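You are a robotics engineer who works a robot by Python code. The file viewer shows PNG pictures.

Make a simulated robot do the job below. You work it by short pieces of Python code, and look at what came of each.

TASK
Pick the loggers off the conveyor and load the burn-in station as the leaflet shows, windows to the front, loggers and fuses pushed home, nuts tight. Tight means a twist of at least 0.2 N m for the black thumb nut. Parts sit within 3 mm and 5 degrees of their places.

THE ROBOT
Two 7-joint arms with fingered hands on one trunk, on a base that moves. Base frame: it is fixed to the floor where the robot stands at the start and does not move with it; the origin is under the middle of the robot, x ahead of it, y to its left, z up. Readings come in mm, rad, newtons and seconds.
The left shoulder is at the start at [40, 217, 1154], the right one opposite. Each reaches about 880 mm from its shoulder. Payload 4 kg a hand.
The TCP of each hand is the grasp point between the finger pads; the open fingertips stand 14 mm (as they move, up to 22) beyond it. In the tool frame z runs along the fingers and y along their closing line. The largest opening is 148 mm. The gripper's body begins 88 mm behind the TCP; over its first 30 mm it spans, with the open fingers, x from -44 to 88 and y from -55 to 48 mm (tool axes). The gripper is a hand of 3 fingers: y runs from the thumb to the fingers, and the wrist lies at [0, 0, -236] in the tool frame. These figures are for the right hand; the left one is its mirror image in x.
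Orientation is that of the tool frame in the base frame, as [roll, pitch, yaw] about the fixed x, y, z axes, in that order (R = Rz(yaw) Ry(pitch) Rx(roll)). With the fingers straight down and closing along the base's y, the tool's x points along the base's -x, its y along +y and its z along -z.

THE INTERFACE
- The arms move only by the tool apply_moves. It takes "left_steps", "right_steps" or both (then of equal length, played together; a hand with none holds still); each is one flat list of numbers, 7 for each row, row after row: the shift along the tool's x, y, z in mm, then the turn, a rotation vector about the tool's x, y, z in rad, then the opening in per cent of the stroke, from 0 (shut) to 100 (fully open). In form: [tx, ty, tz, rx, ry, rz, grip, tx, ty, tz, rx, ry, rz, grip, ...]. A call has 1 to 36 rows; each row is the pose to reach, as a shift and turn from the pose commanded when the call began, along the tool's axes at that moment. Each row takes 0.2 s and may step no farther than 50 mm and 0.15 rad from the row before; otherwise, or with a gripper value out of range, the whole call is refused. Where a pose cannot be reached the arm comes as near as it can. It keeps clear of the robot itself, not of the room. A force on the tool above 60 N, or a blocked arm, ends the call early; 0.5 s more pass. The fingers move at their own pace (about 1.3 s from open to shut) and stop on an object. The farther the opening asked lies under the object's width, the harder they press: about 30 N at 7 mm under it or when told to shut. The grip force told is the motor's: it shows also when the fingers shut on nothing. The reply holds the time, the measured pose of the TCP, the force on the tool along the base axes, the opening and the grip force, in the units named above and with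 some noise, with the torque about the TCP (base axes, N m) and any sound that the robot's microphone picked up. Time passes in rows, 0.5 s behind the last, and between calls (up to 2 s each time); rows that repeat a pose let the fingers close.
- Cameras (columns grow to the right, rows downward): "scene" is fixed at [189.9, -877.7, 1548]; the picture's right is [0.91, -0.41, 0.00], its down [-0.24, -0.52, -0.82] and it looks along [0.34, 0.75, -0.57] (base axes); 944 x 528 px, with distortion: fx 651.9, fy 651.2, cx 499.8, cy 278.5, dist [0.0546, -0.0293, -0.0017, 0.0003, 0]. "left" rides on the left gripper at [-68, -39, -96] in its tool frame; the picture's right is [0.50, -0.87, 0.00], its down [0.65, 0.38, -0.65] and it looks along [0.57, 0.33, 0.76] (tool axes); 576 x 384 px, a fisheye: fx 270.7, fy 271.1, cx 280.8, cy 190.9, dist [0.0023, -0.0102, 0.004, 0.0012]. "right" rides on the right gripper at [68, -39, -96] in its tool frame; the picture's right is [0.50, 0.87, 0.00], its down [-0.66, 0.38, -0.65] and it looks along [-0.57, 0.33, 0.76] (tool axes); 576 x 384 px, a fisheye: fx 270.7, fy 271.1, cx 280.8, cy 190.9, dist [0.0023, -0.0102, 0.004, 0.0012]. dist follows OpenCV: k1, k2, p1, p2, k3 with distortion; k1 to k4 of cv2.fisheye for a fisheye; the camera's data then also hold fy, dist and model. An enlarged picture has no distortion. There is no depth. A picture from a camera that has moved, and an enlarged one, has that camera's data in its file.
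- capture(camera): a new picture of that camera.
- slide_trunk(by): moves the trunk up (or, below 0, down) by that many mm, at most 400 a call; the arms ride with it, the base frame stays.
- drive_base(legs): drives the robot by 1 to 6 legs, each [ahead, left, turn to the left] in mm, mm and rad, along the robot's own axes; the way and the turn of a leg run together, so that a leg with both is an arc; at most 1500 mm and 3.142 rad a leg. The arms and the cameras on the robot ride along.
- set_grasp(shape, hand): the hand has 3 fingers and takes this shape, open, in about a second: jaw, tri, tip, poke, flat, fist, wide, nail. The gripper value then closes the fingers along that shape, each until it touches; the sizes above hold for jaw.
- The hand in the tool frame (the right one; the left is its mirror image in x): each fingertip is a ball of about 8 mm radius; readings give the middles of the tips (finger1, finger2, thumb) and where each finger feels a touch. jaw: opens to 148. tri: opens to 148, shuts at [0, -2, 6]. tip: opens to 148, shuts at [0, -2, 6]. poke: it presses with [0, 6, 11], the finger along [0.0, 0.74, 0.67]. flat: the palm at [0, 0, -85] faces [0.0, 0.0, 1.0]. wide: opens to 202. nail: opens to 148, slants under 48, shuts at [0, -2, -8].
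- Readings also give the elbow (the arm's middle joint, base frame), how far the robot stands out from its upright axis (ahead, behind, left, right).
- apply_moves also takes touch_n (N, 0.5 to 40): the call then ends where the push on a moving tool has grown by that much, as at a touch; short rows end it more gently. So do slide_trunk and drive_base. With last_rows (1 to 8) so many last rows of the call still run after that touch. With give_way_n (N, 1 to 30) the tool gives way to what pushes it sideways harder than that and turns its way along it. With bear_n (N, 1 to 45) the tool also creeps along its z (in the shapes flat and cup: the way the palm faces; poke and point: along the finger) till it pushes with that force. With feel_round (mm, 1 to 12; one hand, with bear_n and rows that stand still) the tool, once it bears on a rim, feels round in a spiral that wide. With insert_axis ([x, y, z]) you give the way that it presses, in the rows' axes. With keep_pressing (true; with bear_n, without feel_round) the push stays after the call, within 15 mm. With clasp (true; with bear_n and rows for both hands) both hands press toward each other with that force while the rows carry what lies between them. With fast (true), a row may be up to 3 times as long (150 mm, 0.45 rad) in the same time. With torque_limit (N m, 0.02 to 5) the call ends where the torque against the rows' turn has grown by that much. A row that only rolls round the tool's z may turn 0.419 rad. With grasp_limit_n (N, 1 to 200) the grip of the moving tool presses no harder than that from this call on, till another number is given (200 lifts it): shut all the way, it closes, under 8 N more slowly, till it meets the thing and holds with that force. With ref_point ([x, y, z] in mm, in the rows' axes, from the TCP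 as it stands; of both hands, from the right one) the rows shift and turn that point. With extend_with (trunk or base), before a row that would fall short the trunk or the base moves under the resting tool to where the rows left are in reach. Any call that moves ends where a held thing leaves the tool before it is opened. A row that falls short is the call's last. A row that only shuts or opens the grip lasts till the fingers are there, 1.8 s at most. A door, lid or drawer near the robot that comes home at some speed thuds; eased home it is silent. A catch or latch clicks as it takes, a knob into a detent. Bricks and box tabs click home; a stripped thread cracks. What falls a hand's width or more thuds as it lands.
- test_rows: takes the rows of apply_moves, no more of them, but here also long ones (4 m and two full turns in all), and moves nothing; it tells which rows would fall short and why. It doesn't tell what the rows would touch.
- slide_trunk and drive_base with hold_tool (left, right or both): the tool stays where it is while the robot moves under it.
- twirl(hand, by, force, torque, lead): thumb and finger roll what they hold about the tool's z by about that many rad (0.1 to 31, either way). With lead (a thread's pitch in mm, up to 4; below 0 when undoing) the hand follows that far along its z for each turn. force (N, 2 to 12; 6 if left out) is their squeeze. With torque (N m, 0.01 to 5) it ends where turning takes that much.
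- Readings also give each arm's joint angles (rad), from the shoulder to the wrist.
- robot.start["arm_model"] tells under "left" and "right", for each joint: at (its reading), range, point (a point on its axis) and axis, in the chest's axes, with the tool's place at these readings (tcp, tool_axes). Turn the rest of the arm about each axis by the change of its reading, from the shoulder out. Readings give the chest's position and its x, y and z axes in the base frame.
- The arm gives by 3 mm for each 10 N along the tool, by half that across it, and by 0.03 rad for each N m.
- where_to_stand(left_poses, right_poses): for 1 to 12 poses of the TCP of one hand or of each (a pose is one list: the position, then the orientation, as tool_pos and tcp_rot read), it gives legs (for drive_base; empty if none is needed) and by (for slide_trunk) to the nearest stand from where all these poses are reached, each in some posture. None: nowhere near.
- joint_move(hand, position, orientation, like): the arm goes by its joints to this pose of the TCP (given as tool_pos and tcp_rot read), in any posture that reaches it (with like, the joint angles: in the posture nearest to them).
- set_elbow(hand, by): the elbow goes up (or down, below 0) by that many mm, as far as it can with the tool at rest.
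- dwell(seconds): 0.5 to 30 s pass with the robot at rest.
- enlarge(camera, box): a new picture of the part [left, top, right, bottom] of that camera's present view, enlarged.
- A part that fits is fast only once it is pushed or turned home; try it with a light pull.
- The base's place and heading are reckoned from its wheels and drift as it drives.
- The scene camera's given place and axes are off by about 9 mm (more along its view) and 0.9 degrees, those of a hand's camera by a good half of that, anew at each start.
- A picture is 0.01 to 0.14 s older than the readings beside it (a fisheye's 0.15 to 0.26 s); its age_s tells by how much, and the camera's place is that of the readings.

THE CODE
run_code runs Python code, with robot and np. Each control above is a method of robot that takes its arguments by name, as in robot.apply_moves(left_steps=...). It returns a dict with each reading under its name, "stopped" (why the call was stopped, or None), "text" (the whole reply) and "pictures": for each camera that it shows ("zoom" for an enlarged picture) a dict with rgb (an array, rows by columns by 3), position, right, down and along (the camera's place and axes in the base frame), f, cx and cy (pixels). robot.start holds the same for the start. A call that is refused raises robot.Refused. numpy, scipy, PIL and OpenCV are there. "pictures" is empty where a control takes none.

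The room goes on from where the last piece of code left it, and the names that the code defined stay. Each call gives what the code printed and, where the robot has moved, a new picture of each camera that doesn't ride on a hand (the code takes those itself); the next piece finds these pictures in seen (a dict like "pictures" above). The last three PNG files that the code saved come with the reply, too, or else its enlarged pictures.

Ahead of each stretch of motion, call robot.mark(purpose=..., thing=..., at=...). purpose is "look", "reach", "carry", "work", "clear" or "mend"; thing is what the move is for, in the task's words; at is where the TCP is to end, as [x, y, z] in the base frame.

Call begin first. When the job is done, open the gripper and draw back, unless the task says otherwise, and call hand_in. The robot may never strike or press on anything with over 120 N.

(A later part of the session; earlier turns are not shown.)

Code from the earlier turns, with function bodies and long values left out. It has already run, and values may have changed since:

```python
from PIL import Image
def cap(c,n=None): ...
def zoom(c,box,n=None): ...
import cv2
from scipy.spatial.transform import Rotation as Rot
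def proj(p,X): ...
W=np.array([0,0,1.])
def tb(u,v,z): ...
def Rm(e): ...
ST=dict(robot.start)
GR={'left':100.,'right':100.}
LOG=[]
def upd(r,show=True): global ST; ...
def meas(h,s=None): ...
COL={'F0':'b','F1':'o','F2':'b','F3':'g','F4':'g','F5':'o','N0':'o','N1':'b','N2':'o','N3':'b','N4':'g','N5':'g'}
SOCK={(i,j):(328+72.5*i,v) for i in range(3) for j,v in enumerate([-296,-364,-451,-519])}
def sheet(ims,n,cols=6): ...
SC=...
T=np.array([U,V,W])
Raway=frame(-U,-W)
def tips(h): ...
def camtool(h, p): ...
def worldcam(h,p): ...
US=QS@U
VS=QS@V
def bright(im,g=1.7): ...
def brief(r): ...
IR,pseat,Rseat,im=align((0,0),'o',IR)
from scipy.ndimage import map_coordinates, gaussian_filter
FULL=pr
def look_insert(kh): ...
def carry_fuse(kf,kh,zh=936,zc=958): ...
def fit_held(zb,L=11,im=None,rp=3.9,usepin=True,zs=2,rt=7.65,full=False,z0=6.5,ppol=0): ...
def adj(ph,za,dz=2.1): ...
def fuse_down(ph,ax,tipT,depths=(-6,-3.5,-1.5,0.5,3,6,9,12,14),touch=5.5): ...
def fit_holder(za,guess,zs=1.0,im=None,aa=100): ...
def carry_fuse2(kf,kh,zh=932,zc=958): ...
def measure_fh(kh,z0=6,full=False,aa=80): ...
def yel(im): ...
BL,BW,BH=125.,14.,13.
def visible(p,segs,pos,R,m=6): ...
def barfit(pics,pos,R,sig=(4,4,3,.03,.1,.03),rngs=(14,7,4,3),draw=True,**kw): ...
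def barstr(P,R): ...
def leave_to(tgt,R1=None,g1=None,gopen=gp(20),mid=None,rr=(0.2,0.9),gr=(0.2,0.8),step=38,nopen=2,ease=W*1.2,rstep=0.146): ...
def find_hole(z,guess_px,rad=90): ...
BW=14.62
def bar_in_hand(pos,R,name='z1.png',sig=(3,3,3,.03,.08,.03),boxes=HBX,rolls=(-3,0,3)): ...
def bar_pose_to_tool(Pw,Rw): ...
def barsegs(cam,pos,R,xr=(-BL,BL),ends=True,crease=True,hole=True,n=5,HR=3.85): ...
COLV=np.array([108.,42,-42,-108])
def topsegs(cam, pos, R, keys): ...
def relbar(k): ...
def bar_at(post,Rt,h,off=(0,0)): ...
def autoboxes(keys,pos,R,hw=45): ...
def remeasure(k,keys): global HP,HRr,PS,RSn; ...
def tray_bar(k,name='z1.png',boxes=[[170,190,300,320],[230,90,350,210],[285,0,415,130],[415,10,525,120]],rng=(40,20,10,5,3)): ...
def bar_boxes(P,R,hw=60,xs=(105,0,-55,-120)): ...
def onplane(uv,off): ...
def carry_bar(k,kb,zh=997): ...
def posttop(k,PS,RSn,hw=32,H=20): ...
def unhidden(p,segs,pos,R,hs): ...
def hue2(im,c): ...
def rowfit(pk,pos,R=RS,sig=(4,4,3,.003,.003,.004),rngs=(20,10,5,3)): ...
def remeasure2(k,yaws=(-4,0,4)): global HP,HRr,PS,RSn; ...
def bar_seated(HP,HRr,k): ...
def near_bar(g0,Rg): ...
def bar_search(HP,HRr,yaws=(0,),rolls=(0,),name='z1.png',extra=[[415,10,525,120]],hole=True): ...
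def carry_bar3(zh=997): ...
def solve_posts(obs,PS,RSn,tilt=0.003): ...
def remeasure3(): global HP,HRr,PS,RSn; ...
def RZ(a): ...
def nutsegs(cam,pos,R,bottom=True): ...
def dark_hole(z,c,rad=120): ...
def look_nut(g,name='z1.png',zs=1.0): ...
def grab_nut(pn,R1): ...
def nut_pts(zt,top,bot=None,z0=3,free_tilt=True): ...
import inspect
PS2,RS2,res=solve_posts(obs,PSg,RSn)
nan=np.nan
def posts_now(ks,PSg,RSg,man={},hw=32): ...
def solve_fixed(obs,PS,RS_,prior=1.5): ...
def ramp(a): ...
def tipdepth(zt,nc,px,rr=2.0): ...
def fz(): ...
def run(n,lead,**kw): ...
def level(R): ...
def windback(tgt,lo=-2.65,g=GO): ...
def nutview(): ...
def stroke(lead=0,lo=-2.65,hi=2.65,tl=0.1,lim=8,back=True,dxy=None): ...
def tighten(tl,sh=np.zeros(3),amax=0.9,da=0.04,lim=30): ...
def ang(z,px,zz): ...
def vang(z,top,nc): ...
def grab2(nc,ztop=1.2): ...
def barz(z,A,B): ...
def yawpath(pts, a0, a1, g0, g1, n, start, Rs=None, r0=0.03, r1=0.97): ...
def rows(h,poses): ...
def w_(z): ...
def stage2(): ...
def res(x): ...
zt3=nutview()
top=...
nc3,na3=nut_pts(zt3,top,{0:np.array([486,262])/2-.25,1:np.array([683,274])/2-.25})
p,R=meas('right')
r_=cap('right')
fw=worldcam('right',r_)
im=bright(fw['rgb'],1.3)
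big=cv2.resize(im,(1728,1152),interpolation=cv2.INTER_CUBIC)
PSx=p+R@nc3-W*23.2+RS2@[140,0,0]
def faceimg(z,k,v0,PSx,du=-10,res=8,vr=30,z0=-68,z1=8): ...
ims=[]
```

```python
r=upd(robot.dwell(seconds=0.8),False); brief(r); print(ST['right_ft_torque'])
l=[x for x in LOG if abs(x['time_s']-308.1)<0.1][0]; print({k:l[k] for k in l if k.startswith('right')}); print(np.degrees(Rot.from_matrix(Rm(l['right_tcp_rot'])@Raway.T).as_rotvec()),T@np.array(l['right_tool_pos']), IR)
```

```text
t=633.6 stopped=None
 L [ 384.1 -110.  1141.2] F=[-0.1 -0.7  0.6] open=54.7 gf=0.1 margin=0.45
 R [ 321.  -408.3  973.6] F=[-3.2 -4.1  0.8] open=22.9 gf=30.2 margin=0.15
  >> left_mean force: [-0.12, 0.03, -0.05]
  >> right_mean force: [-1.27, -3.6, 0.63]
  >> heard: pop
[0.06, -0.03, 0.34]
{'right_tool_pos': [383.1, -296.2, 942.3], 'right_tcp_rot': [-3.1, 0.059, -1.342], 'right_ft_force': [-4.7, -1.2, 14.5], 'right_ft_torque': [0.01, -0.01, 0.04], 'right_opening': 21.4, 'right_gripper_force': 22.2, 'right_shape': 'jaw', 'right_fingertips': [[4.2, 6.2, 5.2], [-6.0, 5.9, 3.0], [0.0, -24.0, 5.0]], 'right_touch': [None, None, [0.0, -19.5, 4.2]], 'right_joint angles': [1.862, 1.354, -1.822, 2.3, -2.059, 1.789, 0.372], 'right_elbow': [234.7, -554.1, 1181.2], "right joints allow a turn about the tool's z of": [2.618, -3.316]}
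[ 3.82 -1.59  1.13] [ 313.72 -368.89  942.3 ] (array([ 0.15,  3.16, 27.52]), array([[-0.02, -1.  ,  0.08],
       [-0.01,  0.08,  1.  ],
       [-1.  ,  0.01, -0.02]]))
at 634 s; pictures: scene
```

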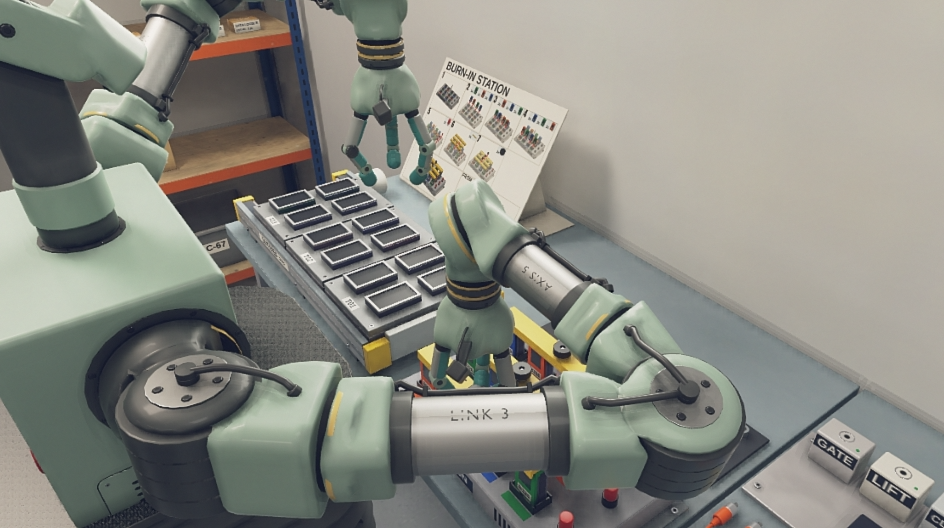

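```python
for l in LOG:
    if 378<l['time_s']<441 or ('snap' in l['text'] and l['time_s']<340):
        print(l['time_s'],np.round(T@np.array(l['right_tool_pos']),1),np.round(np.degrees(Rot.from_matrix(Rm(l['right_tcp_rot'])@Raway.T).as_rotvec())),np.round(T@np.array(l['right_ft_force']),1),l['right_shape'],l['right_opening'],l['right_gripper_force'],l['right_joint angles'][6],l['robot x, y, heading'][:2])
```

```text
46.8 [ 454.5 -363.4  942.7] [ 1. -1.  0.] [-3.3 -1.5 13.8] jaw 24.5 22.0 0.22 [-28.2, -31.9]
50.5 [ 455.1 -363.7  942.8] [ 1. -1.  1.] [-3.7 -1.2 15.7] jaw 24.0 21.8 0.216 [-28.2, -31.9]
77.0 [ 456.5 -512.3  939.1] [ 0. -1.  1.] [-6.3 -0.8 14.5] jaw 21.6 21.9 -0.244 [-28.2, -31.9]
107.8 [ 450.7 -300.1  939.9] [ 2. -3.  1.] [-1.8 -3.2 14.4] jaw 21.5 22.4 0.401 [-28.2, -31.9]
133.7 [ 455.7 -451.8  939.1] [ 2. -3.  1.] [-1.4  0.3 11.8] jaw 23.6 21.6 -0.056 [-28.2, -31.9]
158.2 [ 385.4 -516.1  942.4] [ 2. -1. -0.] [-4.3 -0.2 12. ] jaw 22.5 21.8 -0.204 [-28.2, -31.9]
182.8 [ 383.5 -446.5  943.2] [-0. -2. -0.] [-2.5  1.  17. ] jaw 22.4 21.6 0.075 [-28.2, -31.9]
208.1 [ 383.2 -366.2  942.3] [3. 1. 1.] [-2.  -0.5 13.4] jaw 25.6 22.2 0.269 [-28.2, -31.9]
232.2 [ 384.7 -299.   944.5] [ 1. -1. -0.] [-1.7 -2.8 12.8] jaw 23.3 22.0 0.543 [-28.2, -31.9]
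256.9 [ 314.  -450.1  939.8] [ 1. -2. -1.] [-4.5  1.1 11.5] jaw 21.5 22.4 0.094 [-28.2, -31.9]
282.4 [ 315.1 -517.8  947.4] [ 3. -0.  5.] [-3.1  0.3 13.8] jaw 21.7 21.8 -0.342 [-28.2, -31.9]
308.1 [ 313.7 -368.9  942.3] [ 4. -2.  1.] [-4.8 -0.2 14.5] jaw 21.4 22.2 0.372 [-28.2, -31.9]
334.5 [ 311.2 -300.9  944.5] [ 1. -1. -4.] [-1.3 -2.  13.7] jaw 21.4 22.4 0.773 [-28.2, -31.9]
382.5 [ 647.8 -366.4  905.4] [-0. -0.  0.] [-0.8  0.7  0.4] jaw 51.2 0.0 -0.044 [31.0, -263.8]
384.5 [ 643.5 -363.9  869.2] [-0.  2.  0.] [ 1.  -0.1 -0.2] jaw 56.6 0.0 -0.091 [31.0, -263.8]
386.2 [ 644.3 -364.6  868.2] [-0.  2.  0.] [2.7 0.6 0.2] jaw 36.6 22.2 -0.089 [31.0, -263.8]
389.5 [ 455.  -403.6  990.5] [  2. -13.   0.] [-0.4  0.1 -1.7] jaw 36.1 22.6 0.838 [31.0, -263.8]
390.5 [ 454.8 -403.7  978.2] [  4. -12.   0.] [ 0.4  0.1 -0.9] jaw 36.1 21.9 0.84 [31.0, -263.8]
392.8 [ 454.5 -403.4  952.2] [  4. -12.   1.] [-0.1 -0.7 -1.4] jaw 36.1 22.1 0.862 [31.0, -263.8]
395.4 [ 598.5 -362.8  893.5] [0. 0. 0.] [-0.1 -0.3 -0.6] jaw 55.0 0.0 0.274 [31.0, -263.8]
396.6 [ 598.7 -361.5  885.8] [0. 0. 0.] [ 0.5 -0.4  2.5] jaw 55.4 0.0 0.269 [31.0, -263.8]
398.0 [ 617.6 -363.2  886. ] [0. 0. 0.] [-1.5  1.6  3.4] jaw 56.6 0.0 0.169 [31.0, -263.8]
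400.8 [ 615.3 -365.6  892.5] [ -0.  -0. -60.] [-0.1 -0.7  0. ] jaw 54.5 0.0 1.204 [31.0, -263.8]
402.6 [ 614.7 -361.5  881. ] [  0.  -0. -60.] [ 0.  -0.3 -0.1] jaw 55.7 0.1 1.213 [31.0, -263.8]
403.7 [ 623.4 -363.3  877.7] [  0.  -0. -60.] [-0.3  0.4  0.4] jaw 55.5 0.1 1.173 [31.0, -263.8]
406.5 [ 620.3 -363.5  869.2] [ -0.  -0. -60.] [-0.3  0.6 -0.1] jaw 31.5 16.9 1.196 [31.0, -263.8]
407.0 [ 620.2 -363.4  869.2] [ -0.  -0. -60.] [0.  0.7 0.2] jaw 31.5 15.3 1.196 [31.0, -263.8]
410.7 [ 404.  -404.9  989.5] [ -6.   7. -51.] [-0.6 -0.4 -1.4] jaw 31.7 16.4 1.51 [31.0, -263.8]
412.1 [ 403.3 -399.7  975.6] [-11.   3. -51.] [-1.7  0.6  0.2] jaw 31.6 15.3 1.538 [31.0, -263.8]
412.6 [ 403.1 -400.   976. ] [-11.   3. -51.] [ 0.  -0.3 -0.3] jaw 31.6 15.4 1.536 [31.0, -263.8]
413.1 [ 403.2 -400.   976.1] [-11.   3. -51.] [ 0.1  0.2 -1.1] jaw 31.6 15.0 1.536 [31.0, -263.8]
414.2 [ 405.2 -400.2  974.6] [-10.   6. -58.] [ 0.6 -0.2 -0.6] jaw 31.6 15.2 1.632 [31.0, -263.8]
416.6 [ 404.9 -402.2  951.9] [-10.   6. -59.] [ 0.2  0.1 -1.1] jaw 32.7 16.2 1.66 [31.0, -263.8]
419.9 [ 544.4 -361.1  902.8] [-0.  0.  0.] [-0.1 -0.3  0.4] jaw 54.3 0.3 0.492 [31.0, -263.8]
422.0 [ 540.3 -363.6  866.9] [ 0. -0.  0.] [0.8 0.3 0.3] jaw 54.3 0.0 0.539 [31.0, -263.8]
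423.8 [ 542.  -363.1  865. ] [ 0. -0.  0.] [ 0.8  0.3 -0.2] jaw 34.4 22.6 0.541 [31.0, -263.8]
426.8 [ 315.3 -408.6  988.3] [ 1. -7.  1.] [-0.3  0.1  0. ] jaw 34.3 22.3 1.159 [31.0, -263.8]
427.9 [ 312.1 -405.5  973. ] [ 2. -7.  2.] [ 0.2  0.1 -1.5] jaw 33.9 21.7 1.206 [31.0, -263.8]
430.2 [ 315.8 -407.6  948.7] [ 1. -6.  2.] [-0.8  0.6  1.1] jaw 33.3 22.1 1.203 [31.0, -263.8]
435.1 [ 649.6 -530.6  900.4] [  0.   0. 100.] [-0.9  0.3  0.5] jaw 146.7 0.3 -1.981 [31.0, -263.8]
436.0 [ 649.7 -530.7  900.8] [  0.   0. 100.] [-0.3  0.3  0.4] tip 146.7 0.1 -1.979 [31.0, -263.8]
438.4 [ 647.2 -531.1  880. ] [  0.   0. 100.] [0.4 0.1 0.2] tip 32.7 0.2 -1.96 [31.0, -263.8]
440.4 [ 650.8 -533.8  860.8] [ -0.  -0. 100.] [-0.3  0.3  0.5] tip 34.3 0.0 -1.967 [31.0, -263.8]
at 634 s; pictures: none, as the robot has not moved
```

```python
old=ims; oldr=r_; ims=[]; r2=cap('right')
for k,j in((0,3),(0,2),(0,1),(1,3),(1,2),(1,0)):
    X=PSx+RS2@[(k-2)*70-10,COLV[j],-40]; c=proj(worldcam('right',dict(FULL)),X)[0]; c=np.clip(c,[50,50],[526,334]); z=worldcam('right',zoom('right',[c[0]-50,c[1]-50,c[0]+50,c[1]+50]))
    ims.append(bright(faceimg(z,k,COLV[j],PSx),1.6))
sheet(ims,'z2.png',3)
D=np.abs(gaussian_filter(r2['rgb'].astype(float),(0.7,0.7,0))-gaussian_filter(oldr['rgb'].astype(float),(0.7,0.7,0))).max(2)
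Image.fromarray(np.clip(D*6,0,255).astype(np.uint8)).resize((1152,768)).save('r.png')
zt4=camtool('right',zoom('right',[250,140,330,220])); sheet([bright(zt3['rgb'],2.2),bright(zt4['rgb'],2.2)],'z1.png',2)
```

```text
at 634 s; pictures: z2.png, r.png, z1.png
```

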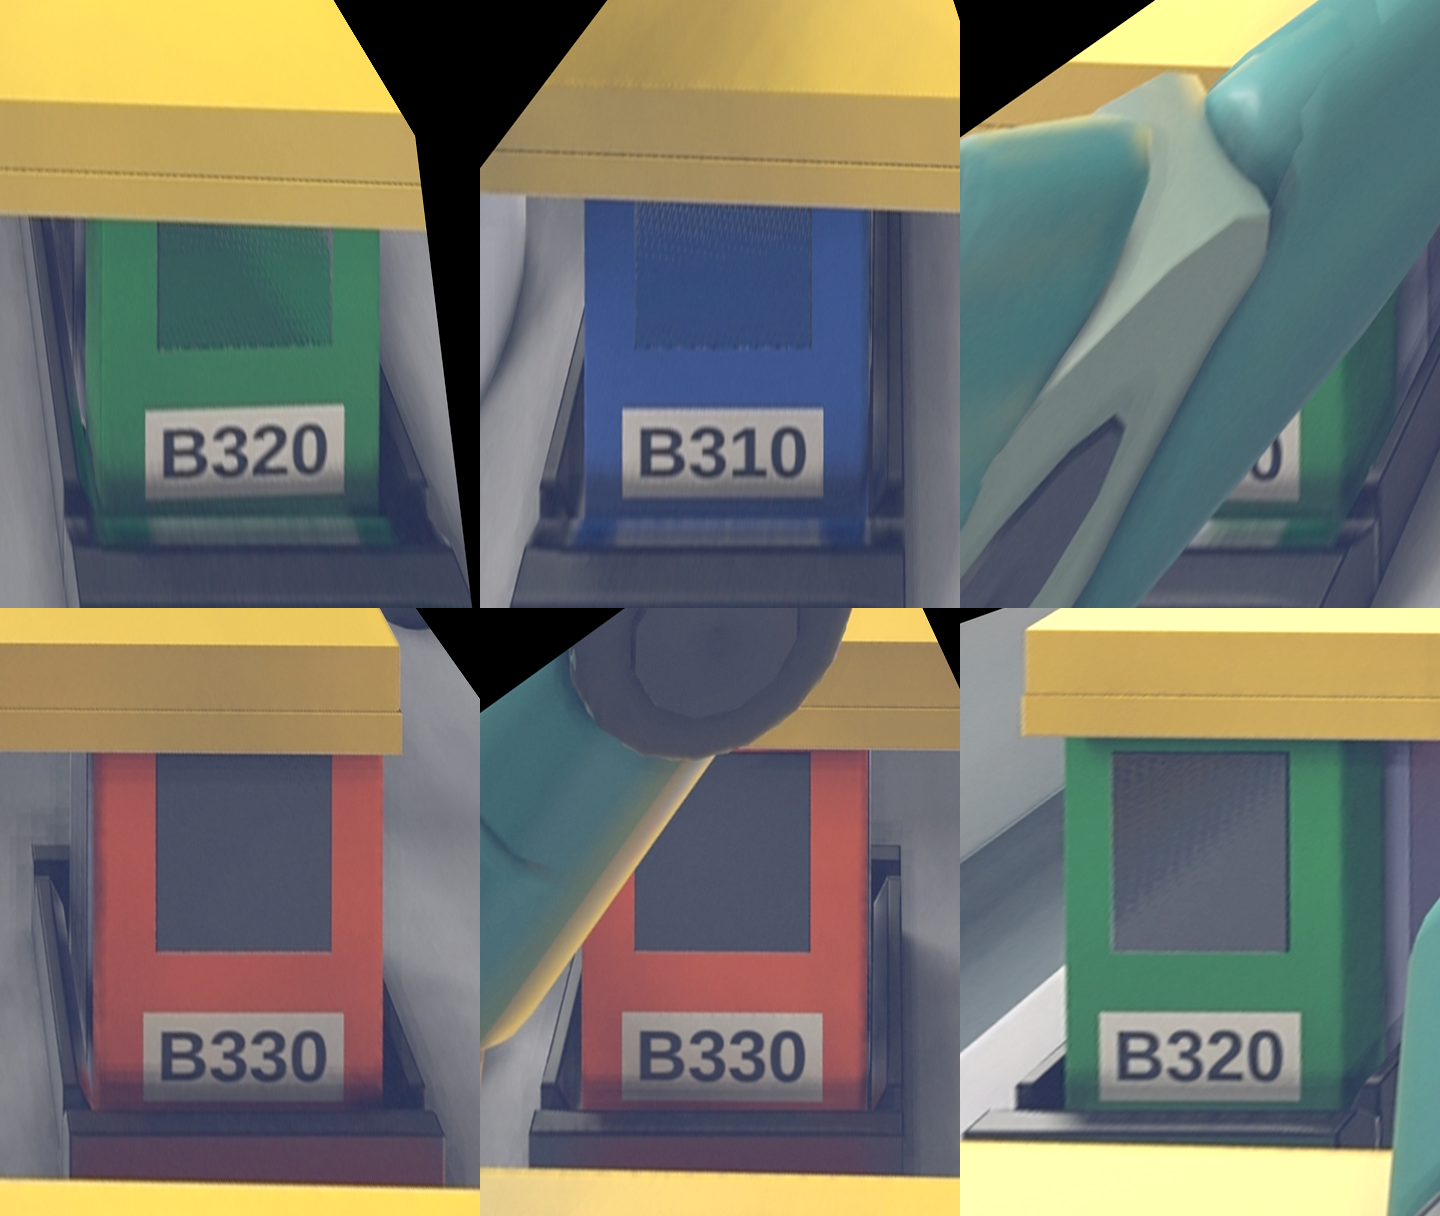

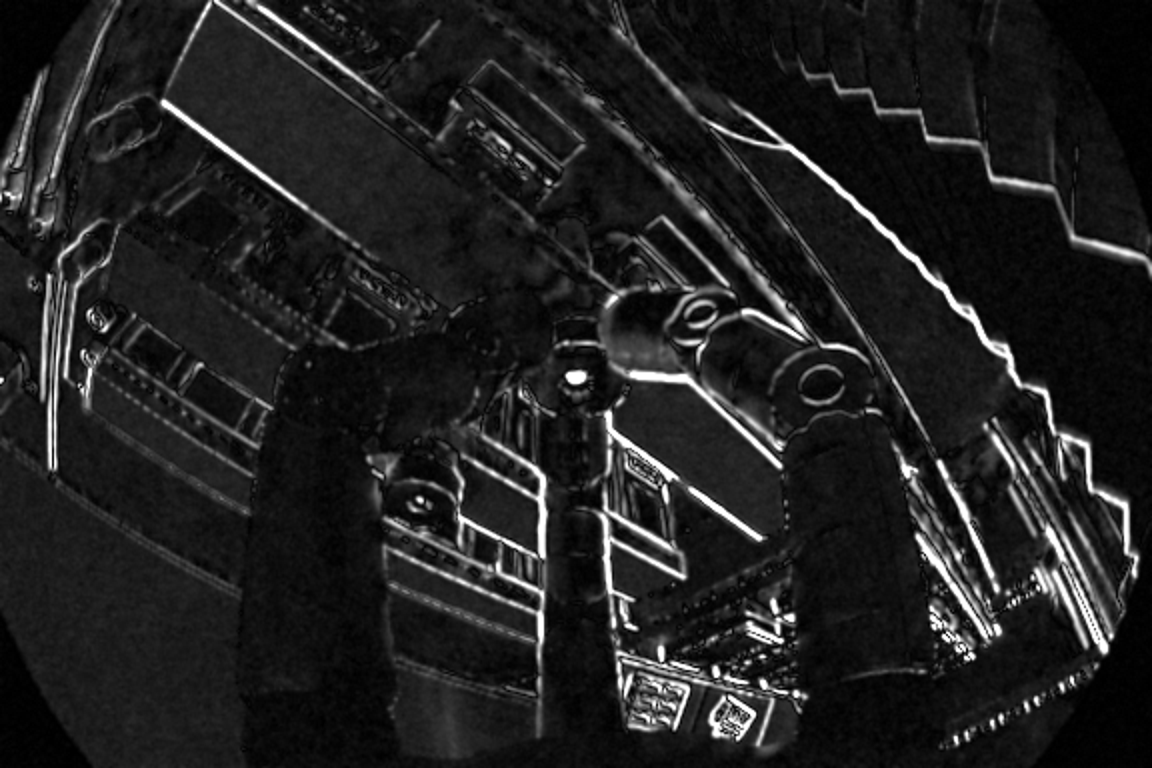

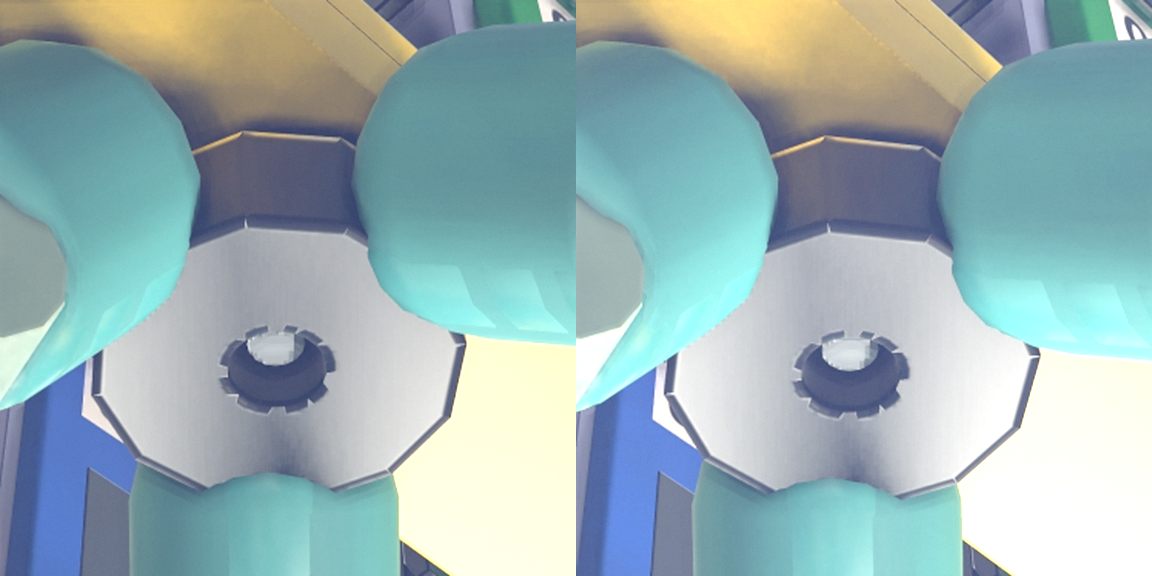

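```python
robot.mark(purpose='mend',thing='black thumb nut',at=[float(x) for x in tb(322.8,-406,974.8)])
p,R=meas('right'); r=windback(p+tb(0.8,1.2,1.2),lo=ST['right_joint angles'][6]+0.78); tips('right')
r_=cap('right'); r_=cap('right'); Image.fromarray(bright(r_['rgb'],1.4)).resize((1728,1152),Image.BICUBIC).save('r.png')
def faces(lst,PSx,name='z2.png',cols=4):
    ims=[]
    for k,j in lst:
        X=PSx+RS2@[(k-2)*70-10,COLV[j],-40]; c=proj(worldcam('right',dict(FULL)),X)[0]; c=np.clip(c,[50,50],[526,334]); z=worldcam('right',zoom('right',[c[0]-50,c[1]-50,c[0]+50,c[1]+50]))
        ims.append(bright(faceimg(z,k,COLV[j],PSx),1.6))
    sheet(ims,name,cols); return ims
ims=faces([(0,0),(0,1),(0,2),(0,3),(1,0),(1,1),(1,2),(1,3)],PSx)
```

```text
t=636.7 stopped=None
 L [ 384.6 -109.6 1140.1] F=[-0.9  0.8  0. ] open=54.7 gf=0.1 margin=0.45
 R [ 324.4 -406.   974.4] F=[-1.1 -1.6  0.2] open=28.9 gf=0.0 margin=0.08
[1.435, 0.66, -1.18, 2.356, -2.32, 2.375, 2.923] [-3.14, -0.003, 2.815]
right tips [[16.0, 9.6, 4.7], [-20.2, 9.1, 6.4], [-0.3, -19.9, 3.9]] {'right_touch': [[8.3, 8.3, 4.9], None, [-1.4, -12.7, 4.2]]}
at 637 s; pictures: scene, r.png, z2.png
```

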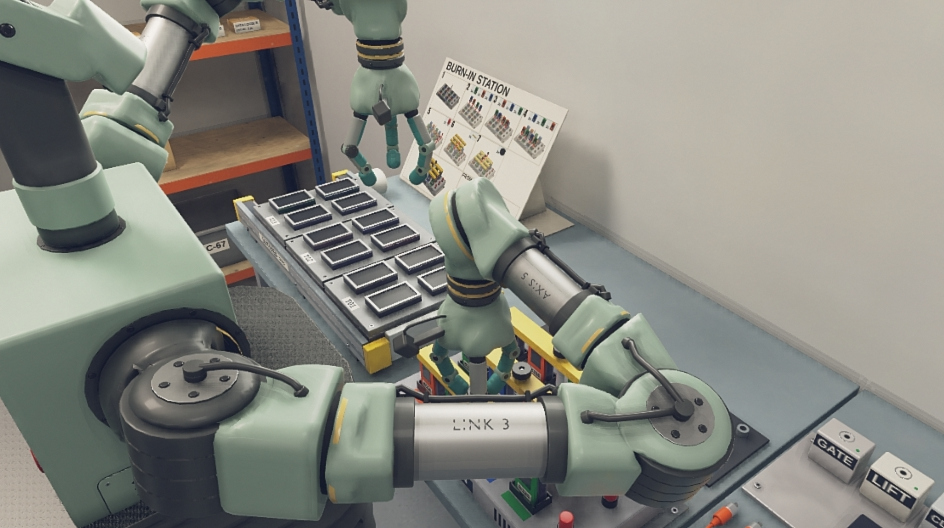

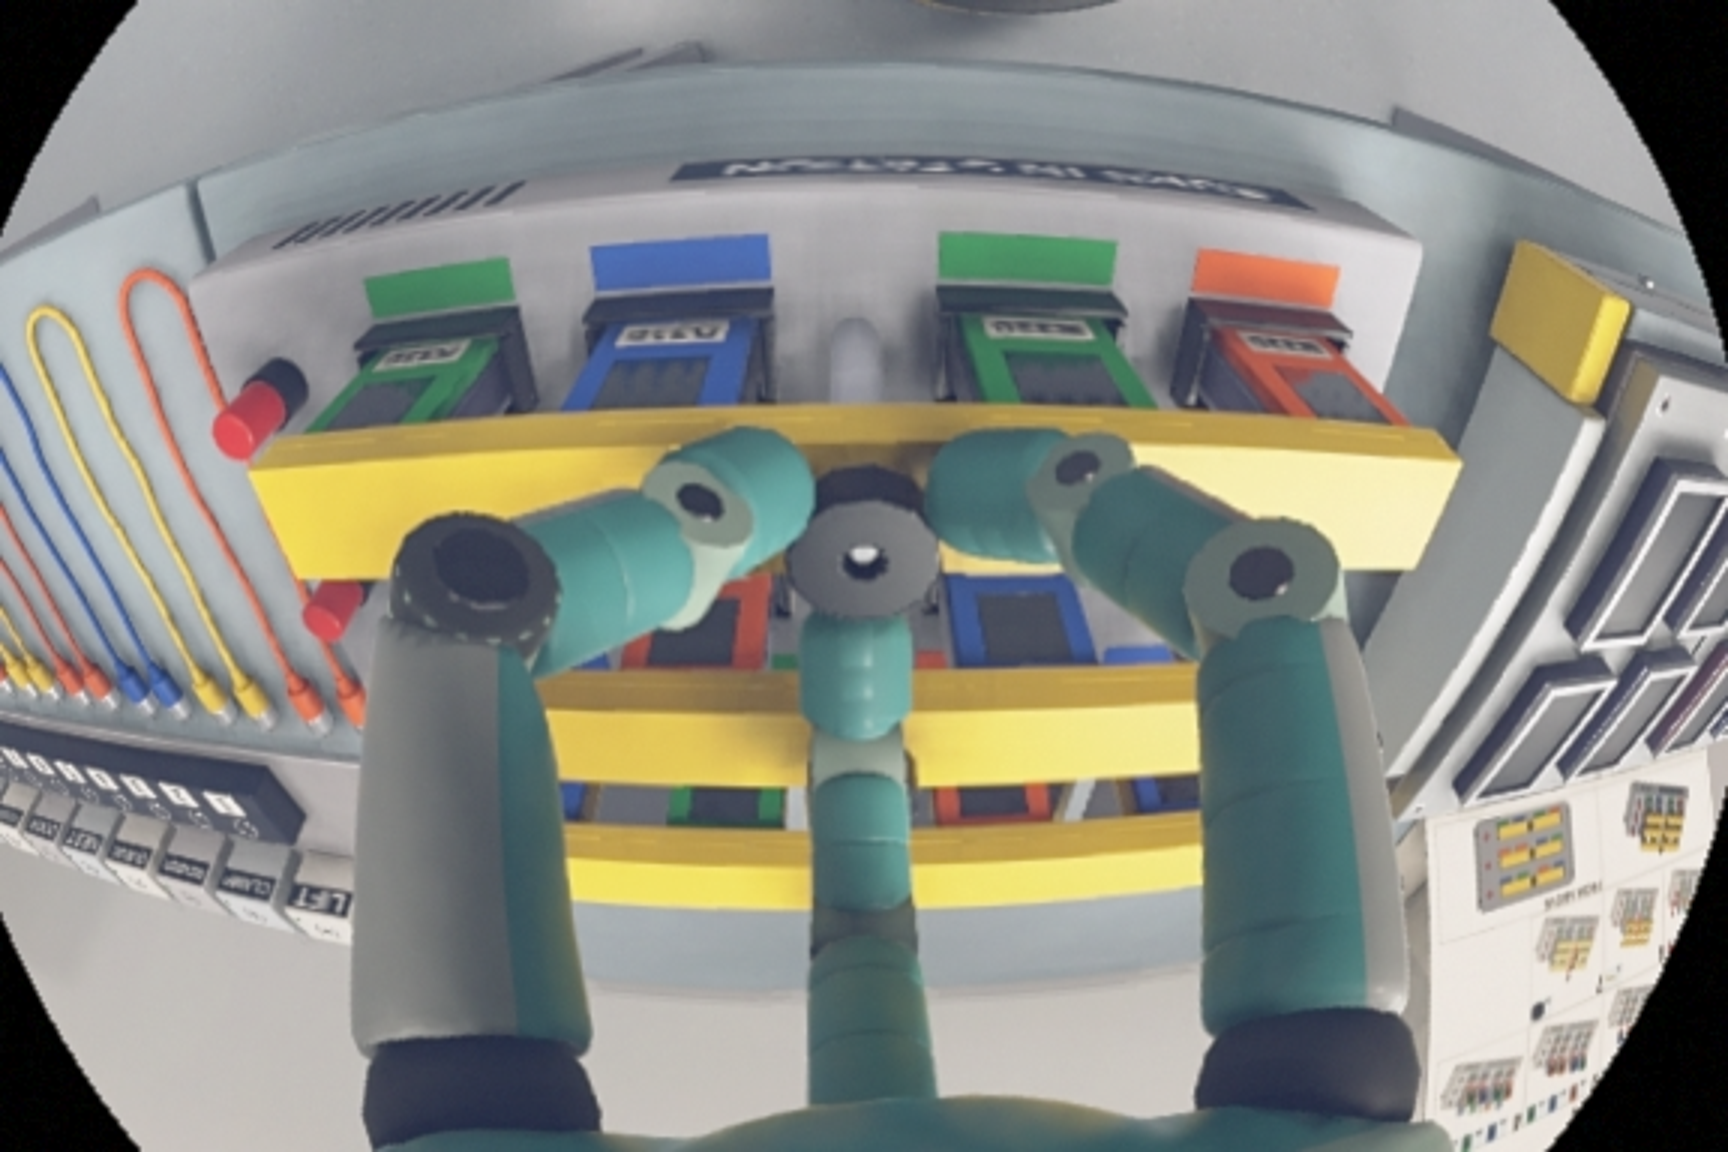

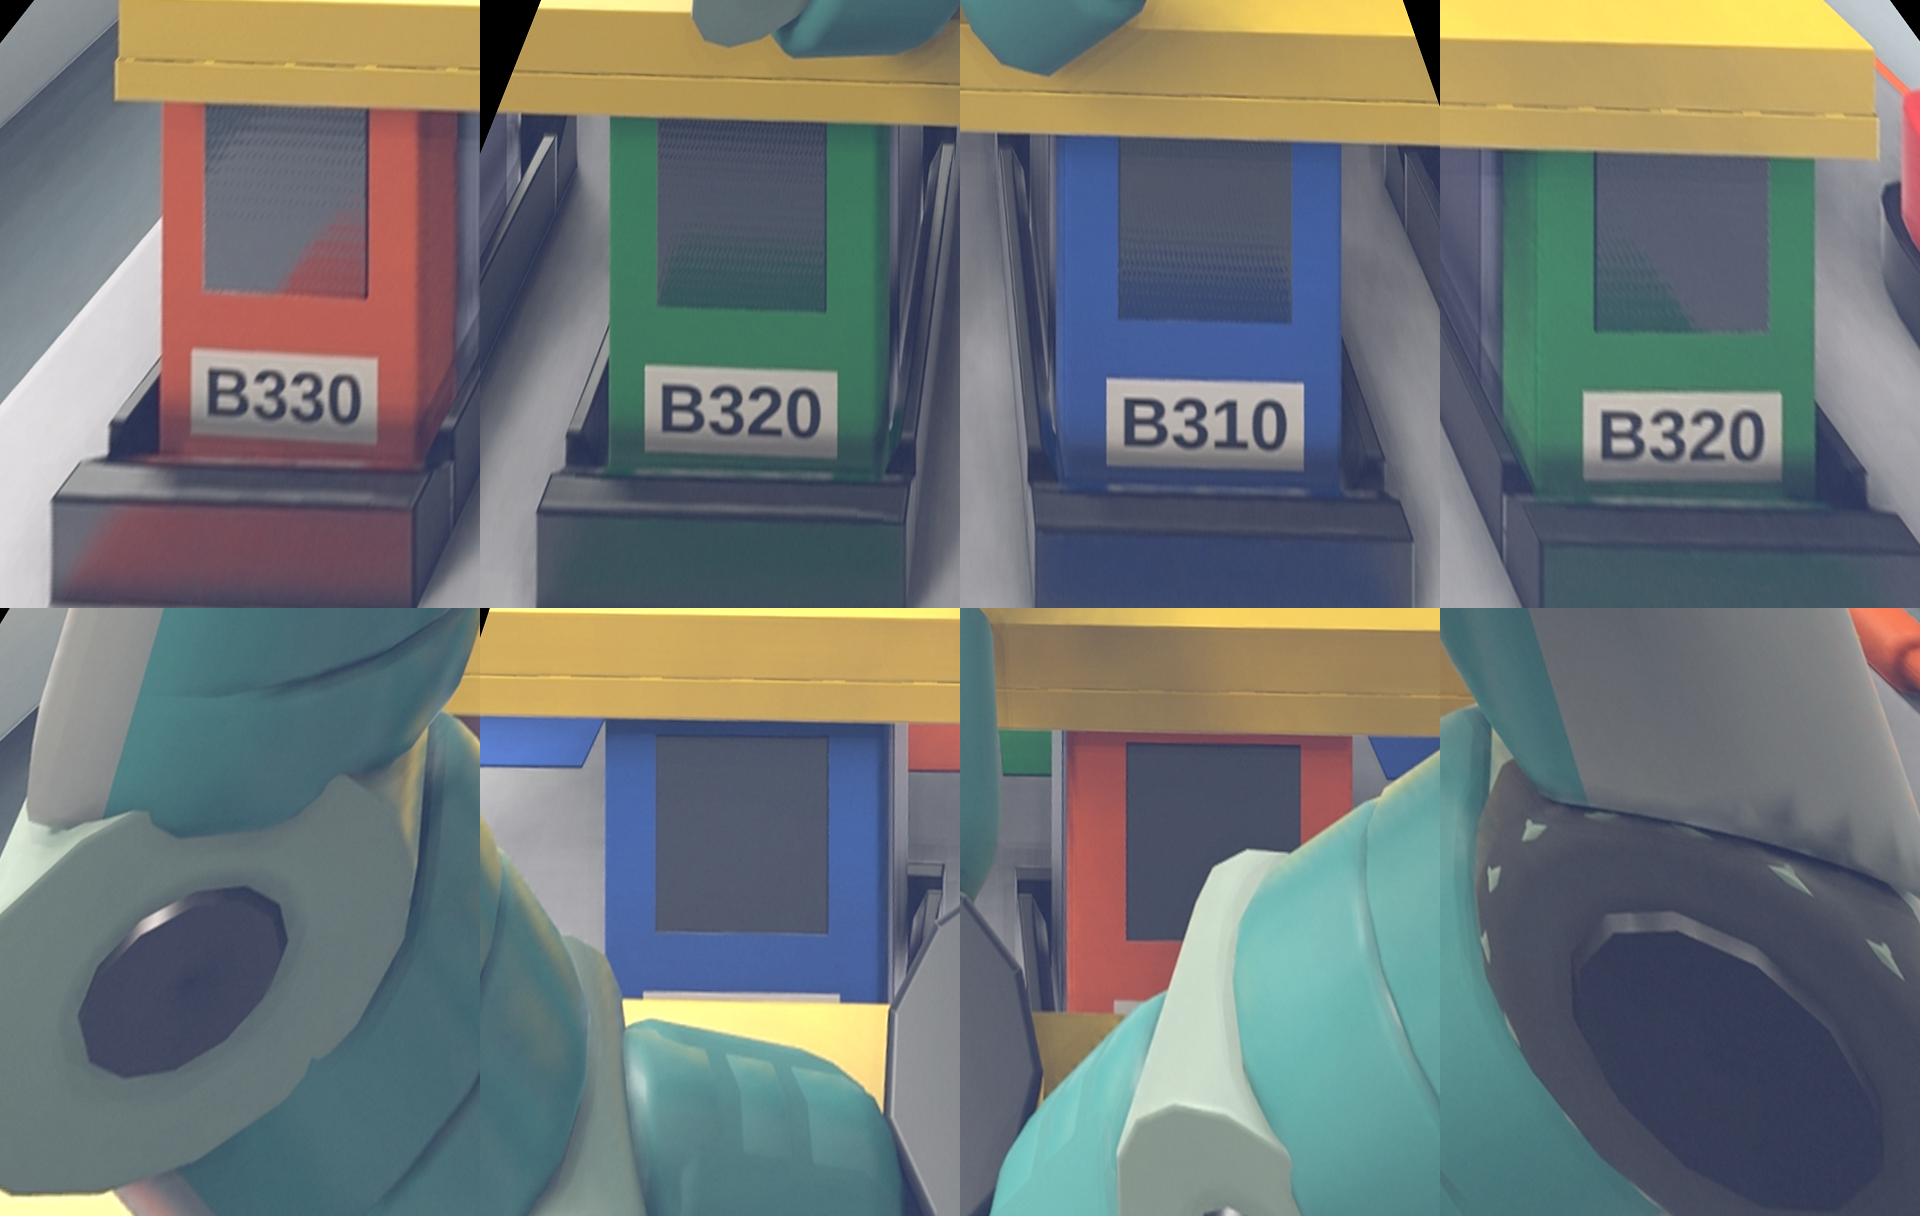

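```python
for i,l in enumerate(LOG):
    if 'snap' in l['text'] and l['time_s']<340:
        for m in LOG[i:i+2]:
            F=T@np.array(m['right_ft_force']); M=T@np.array(m['right_ft_torque']); h=(m['right_tool_pos'][2]-886)/1000
            Mb=M+np.cross([0,0,h],F); print(m['time_s'],np.round(F,1),'moment at foot',np.round(Mb,2),[x for x in m['text'].split('\n') if 'right_mean' in x])
print(SC,COL,SOCK)
```

```text
46.8 [-3.3 -1.5 13.8] moment at foot [ 0.08 -0.18  0.  ] []
47.9 [-1.2 -0.  -0.8] moment at foot [ 0.   -0.04 -0.02] ['right_mean force: [-1.94, -0.37, -3.08]']
50.5 [-3.7 -1.2 15.7] moment at foot [ 0.04 -0.23 -0.02] ['right_mean force: [-2.84, -2.65, 15.24]']
51.6 [-1.1 -0.6 -0.4] moment at foot [ 0.06 -0.08 -0.07] ['right_mean force: [-2.07, 0.05, 1.29]']
77.0 [-6.3 -0.8 14.5] moment at foot [ 0.02 -0.22  0.01] []
77.6 [-4.9 -1.6 -0.6] moment at foot [ 0.09 -0.2   0.03] []
107.8 [-1.8 -3.2 14.4] moment at foot [ 0.1  -0.13 -0.03] []
108.4 [ 0.5 -2.7  0.3] moment at foot [ 0.12  0.02 -0.03] []
133.7 [-1.4  0.3 11.8] moment at foot [ 0.02 -0.07 -0.01] []
134.3 [-2.1  1.8 -0.3] moment at foot [-0.08 -0.13  0.  ] []
158.2 [-4.3 -0.2 12. ] moment at foot [ 0.05 -0.2  -0.03] []
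158.8 [-3.7  2.8 -2.2] moment at foot [-0.15 -0.16  0.02] []
182.8 [-2.5  1.  17. ] moment at foot [-0.06 -0.14  0.03] []
183.4 [-0.9  5.7  0.2] moment at foot [-0.26 -0.06  0.03] []
208.1 [-2.  -0.5 13.4] moment at foot [ 0.04 -0.12  0.  ] []
208.8 [-2.4  1.7 -1.8] moment at foot [-0.09 -0.11  0.01] []
232.2 [-1.7 -2.8 12.8] moment at foot [ 0.17 -0.04 -0.04] []
233.0 [-1.6 -1.  -1.1] moment at foot [ 0.05 -0.05  0.  ] []
256.9 [-4.5  1.1 11.5] moment at foot [-0.06 -0.24 -0.02] []
257.7 [-0.8  3.3 -2.3] moment at foot [-0.19 -0.03 -0.01] []
282.4 [-3.1  0.3 13.8] moment at foot [ 0.   -0.23  0.06] []
283.1 [-1.9  2.7 -1.3] moment at foot [-0.17 -0.13  0.05] []
308.1 [-4.8 -0.2 14.5] moment at foot [ 0.02 -0.28  0.04] []
309.2 [-3.1  0.2 -0.5] moment at foot [-0.02 -0.16  0.04] []
334.5 [-1.3 -2.  13.7] moment at foot [ 0.05 -0.15 -0.05] []
335.2 [-0.7 -1.7 -1.4] moment at foot [ 0.09  0.   -0.05] []
{(2, 0): 'b', (2, 1): 'o', (2, 2): 'g', (2, 3): 'b', (1, 0): 'g', (1, 1): 'b', (1, 2): 'o', (1, 3): 'o', (0, 0): 'o', (0, 1): 'g', (0, 2): 'b', (0, 3): 'g'} {'F0': 'b', 'F1': 'o', 'F2': 'b', 'F3': 'g', 'F4': 'g', 'F5': 'o', 'N0': 'o', 'N1': 'b', 'N2': 'o', 'N3': 'b', 'N4': 'g', 'N5': 'g'} {(0, 0): (np.float64(320.546850599564), np.float64(-299.21272991745826)), (0, 1): (np.float64(320.96591670109507), np.float64(-364.96320780361356)), (0, 2): (np.float64(321.24958262292273), np.float64(-449.02275442459893)), (0, 3): (np.float64(321.70294473385815), np.float64(-514.9340076817824)), (1, 0): (np.float64(390.47804504365206), np.float64(-298.6550493602325)), (1, 1): (np.float64(390.92553770626654), np.float64(-364.72555427144397)), (1, 2): (np.float64(391.2184736458429), np.float64(-448.60527123768674)), (1, 3): (np.float64(391.7325977516945), np.float64(-514.5711239129349)), (2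, 0): (np.float64(460.54061794967123), np.float64(-298.25270838118644)), (2, 1): (np.float64(460.8846033030168), np.float64(-364.23142726201513)), (2, 2): (np.float64(461.3859523463406), np.float64(-448.2620950231681)), (2, 3): (np.float64(461.64864022825293), np.float64(-514.2694796981643))}
at 637 s; pictures: none, as the robot has not moved
```

```python
robot.mark(purpose='mend',thing='black thumb nut',at=[float(x) for x in meas('right')[0]])
def turn(angles,lim=None,g=0,dz=None,**kw):
    st=[[0,0,0 if dz is None else dz[i],0,0,a,g] for i,a in enumerate(angles)]; y0=ST['right_tcp_rot'][2]
    if lim: kw['grasp_limit_n']=lim
    r=upd(robot.apply_moves(right_steps=[float(x) for s_ in st for x in s_],**kw),False); GR['right']=g
    brief(r); tips('right'); print('turned %.3f'%((y0-ST['right_tcp_rot'][2]+np.pi)%(2*np.pi)-np.pi),'q7',ST['right_joint angles'][6],'torque',ST['right_ft_torque']); return r
r=turn([0,0,-0.04,-0.09,-0.14,-0.19,-0.25,-0.32,-0.4,-0.5],lim=30); zt5=nutview()
ims=faces([(0,0),(0,1),(0,2),(0,3)],PSx)
```

```text
t=639.4 stopped=None
 L [ 384.9 -110.  1140. ] F=[ 0.2 -0.  -0.2] open=54.7 gf=0.1 margin=0.45
 R [ 323.7 -406.1  974.2] F=[ 0.  -1.3  0.2] open=25.3 gf=29.9 margin=0.15
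right tips [[11.7, 12.2, 4.2], [-16.4, 3.3, 3.8], [0.4, -16.6, 4.2]] {'right_touch': [[7.5, 9.2, 4.1], [-10.9, 3.3, 4.2], [-0.3, -13.0, 4.1]]}
turned -0.499 q7 2.492 torque [-0.01, 0.02, -0.19]
at 639 s; pictures: scene, z1.png, z2.png
```

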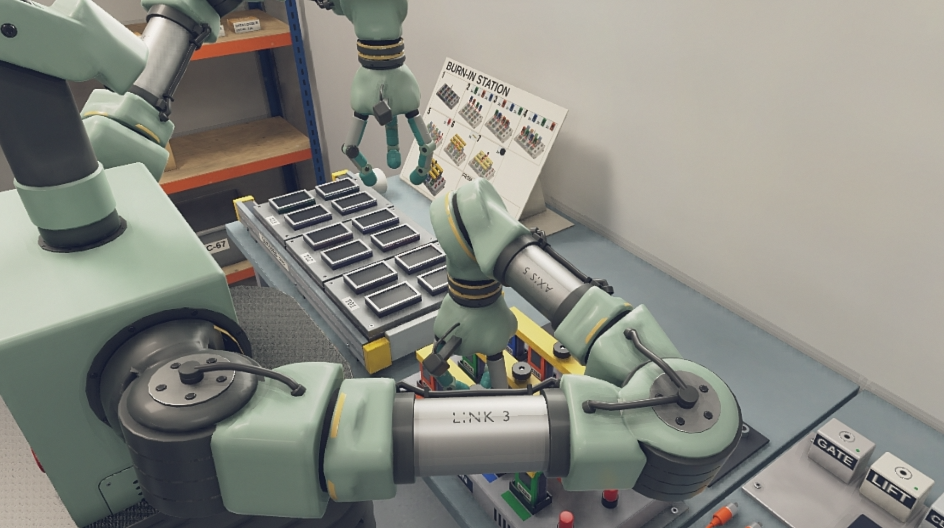

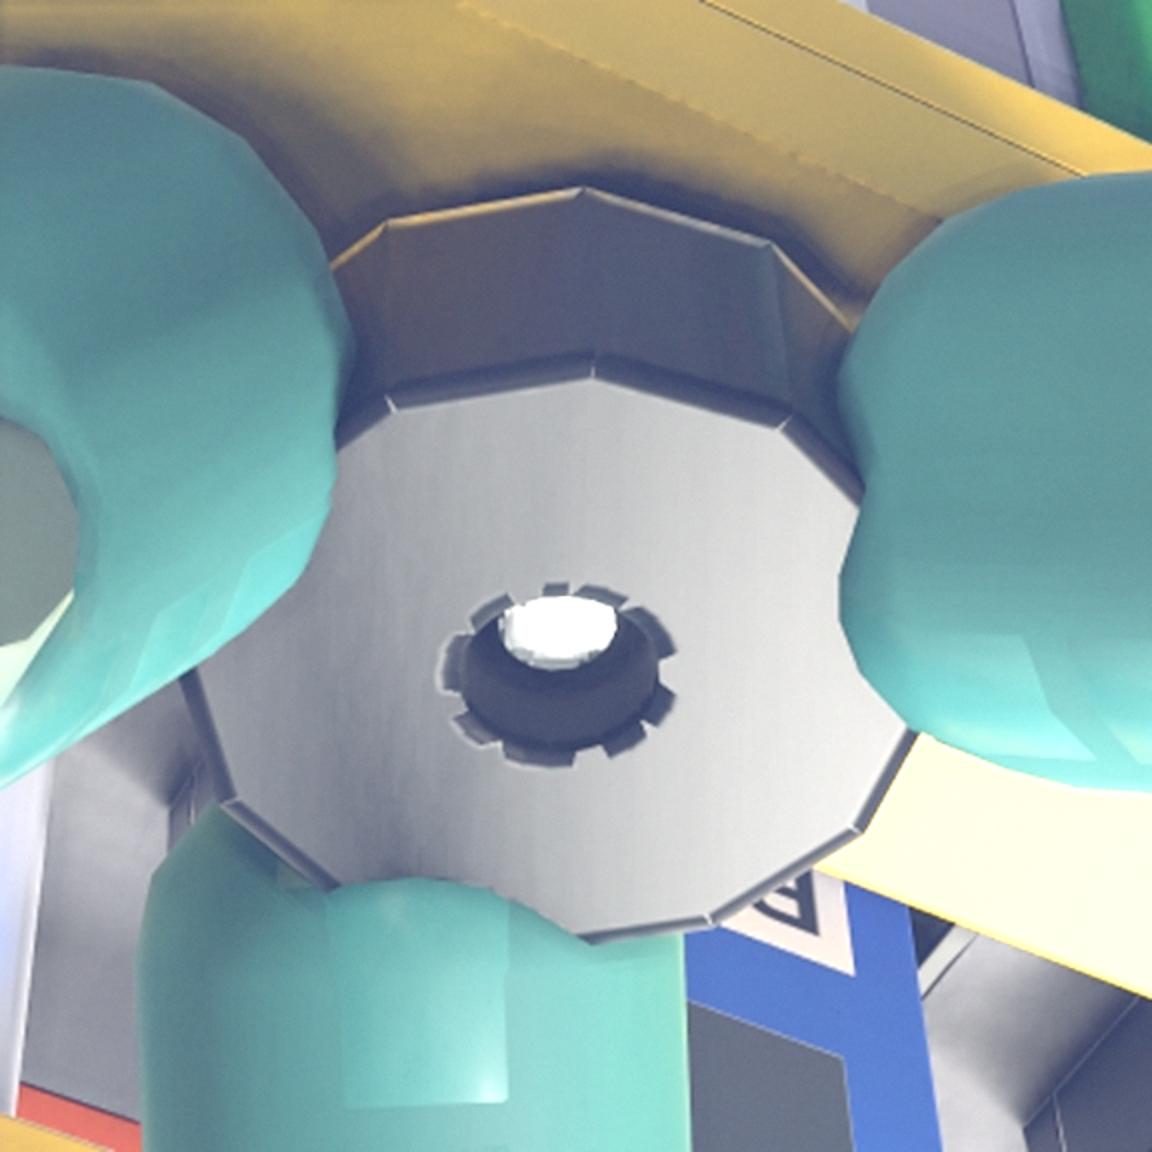

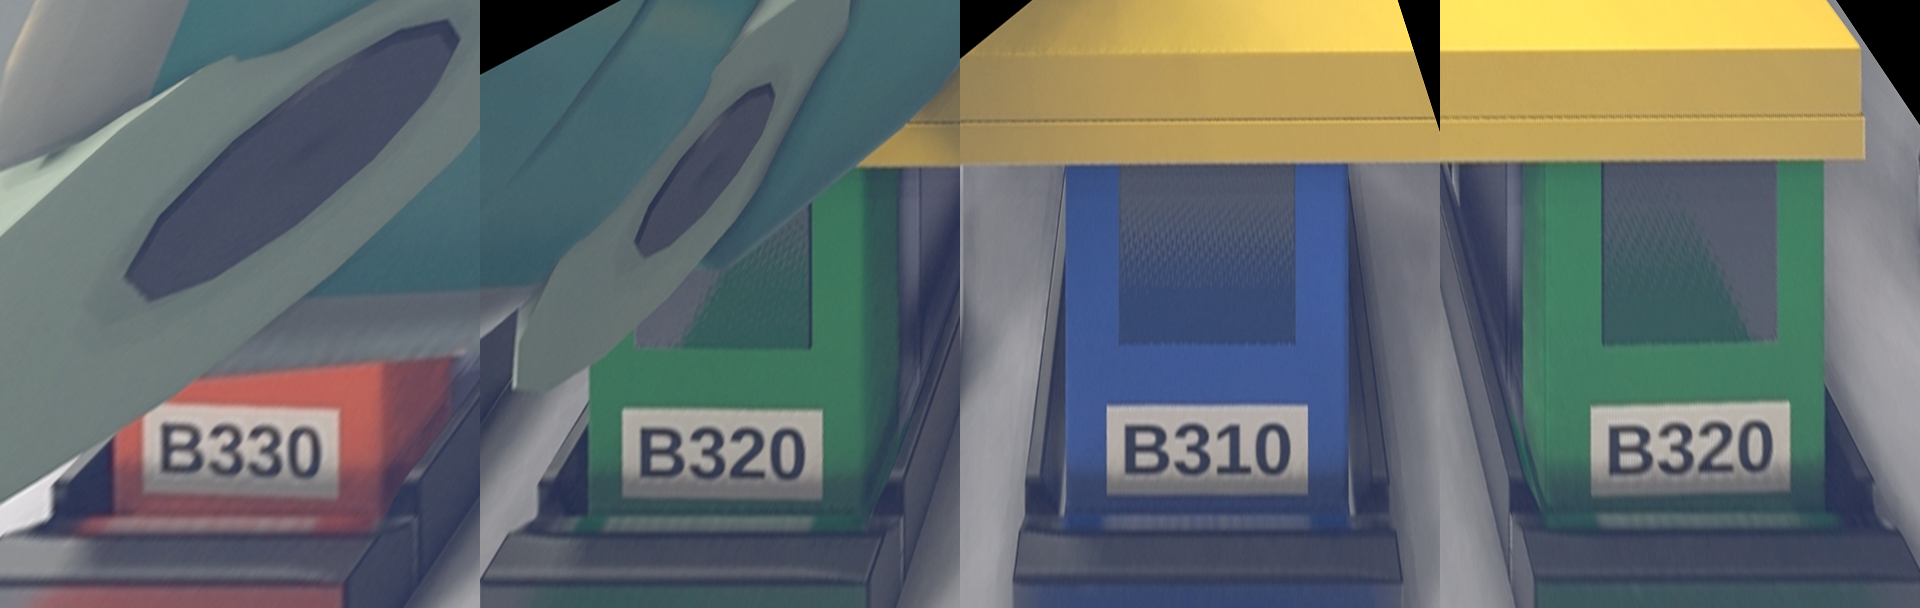

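```python
A=np.r_[-0.08,-0.2,-0.4,-0.4+ramp(-2.8-ST['right_joint angles'][6]+0.4)]
r=turn(A,lim=30,dz=A/(2*np.pi)); zt5=nutview()
r_=cap('right'); Image.fromarray(bright(r_['rgb'],1.4)).resize((1728,1152),Image.BICUBIC).save('r.png')
ims=faces([(0,0),(0,1),(0,2),(0,3)],PSx)
```

```text
t=643.2 stopped=None
 L [ 386.6 -112.2 1140.9] F=[ 0.2 -0.6 -0.1] open=54.7 gf=0.2 margin=0.45
 R [ 325.2 -415.8  973.8] F=[  8.8 -25.1   0.2] open=17.9 gf=30.2 margin=0.16
right tips [[10.5, -13.6, -3.1], [1.9, 19.3, 0.1], [-0.7, -12.1, 1.7]] {'right_touch': [None, [3.5, 14.1, 0.6], [2.9, -9.8, 3.7]]}
turned 0.998 q7 -2.548 torque [-0.12, 0.07, -0.06]
at 643 s; pictures: scene, z1.png, r.png, z2.png
```

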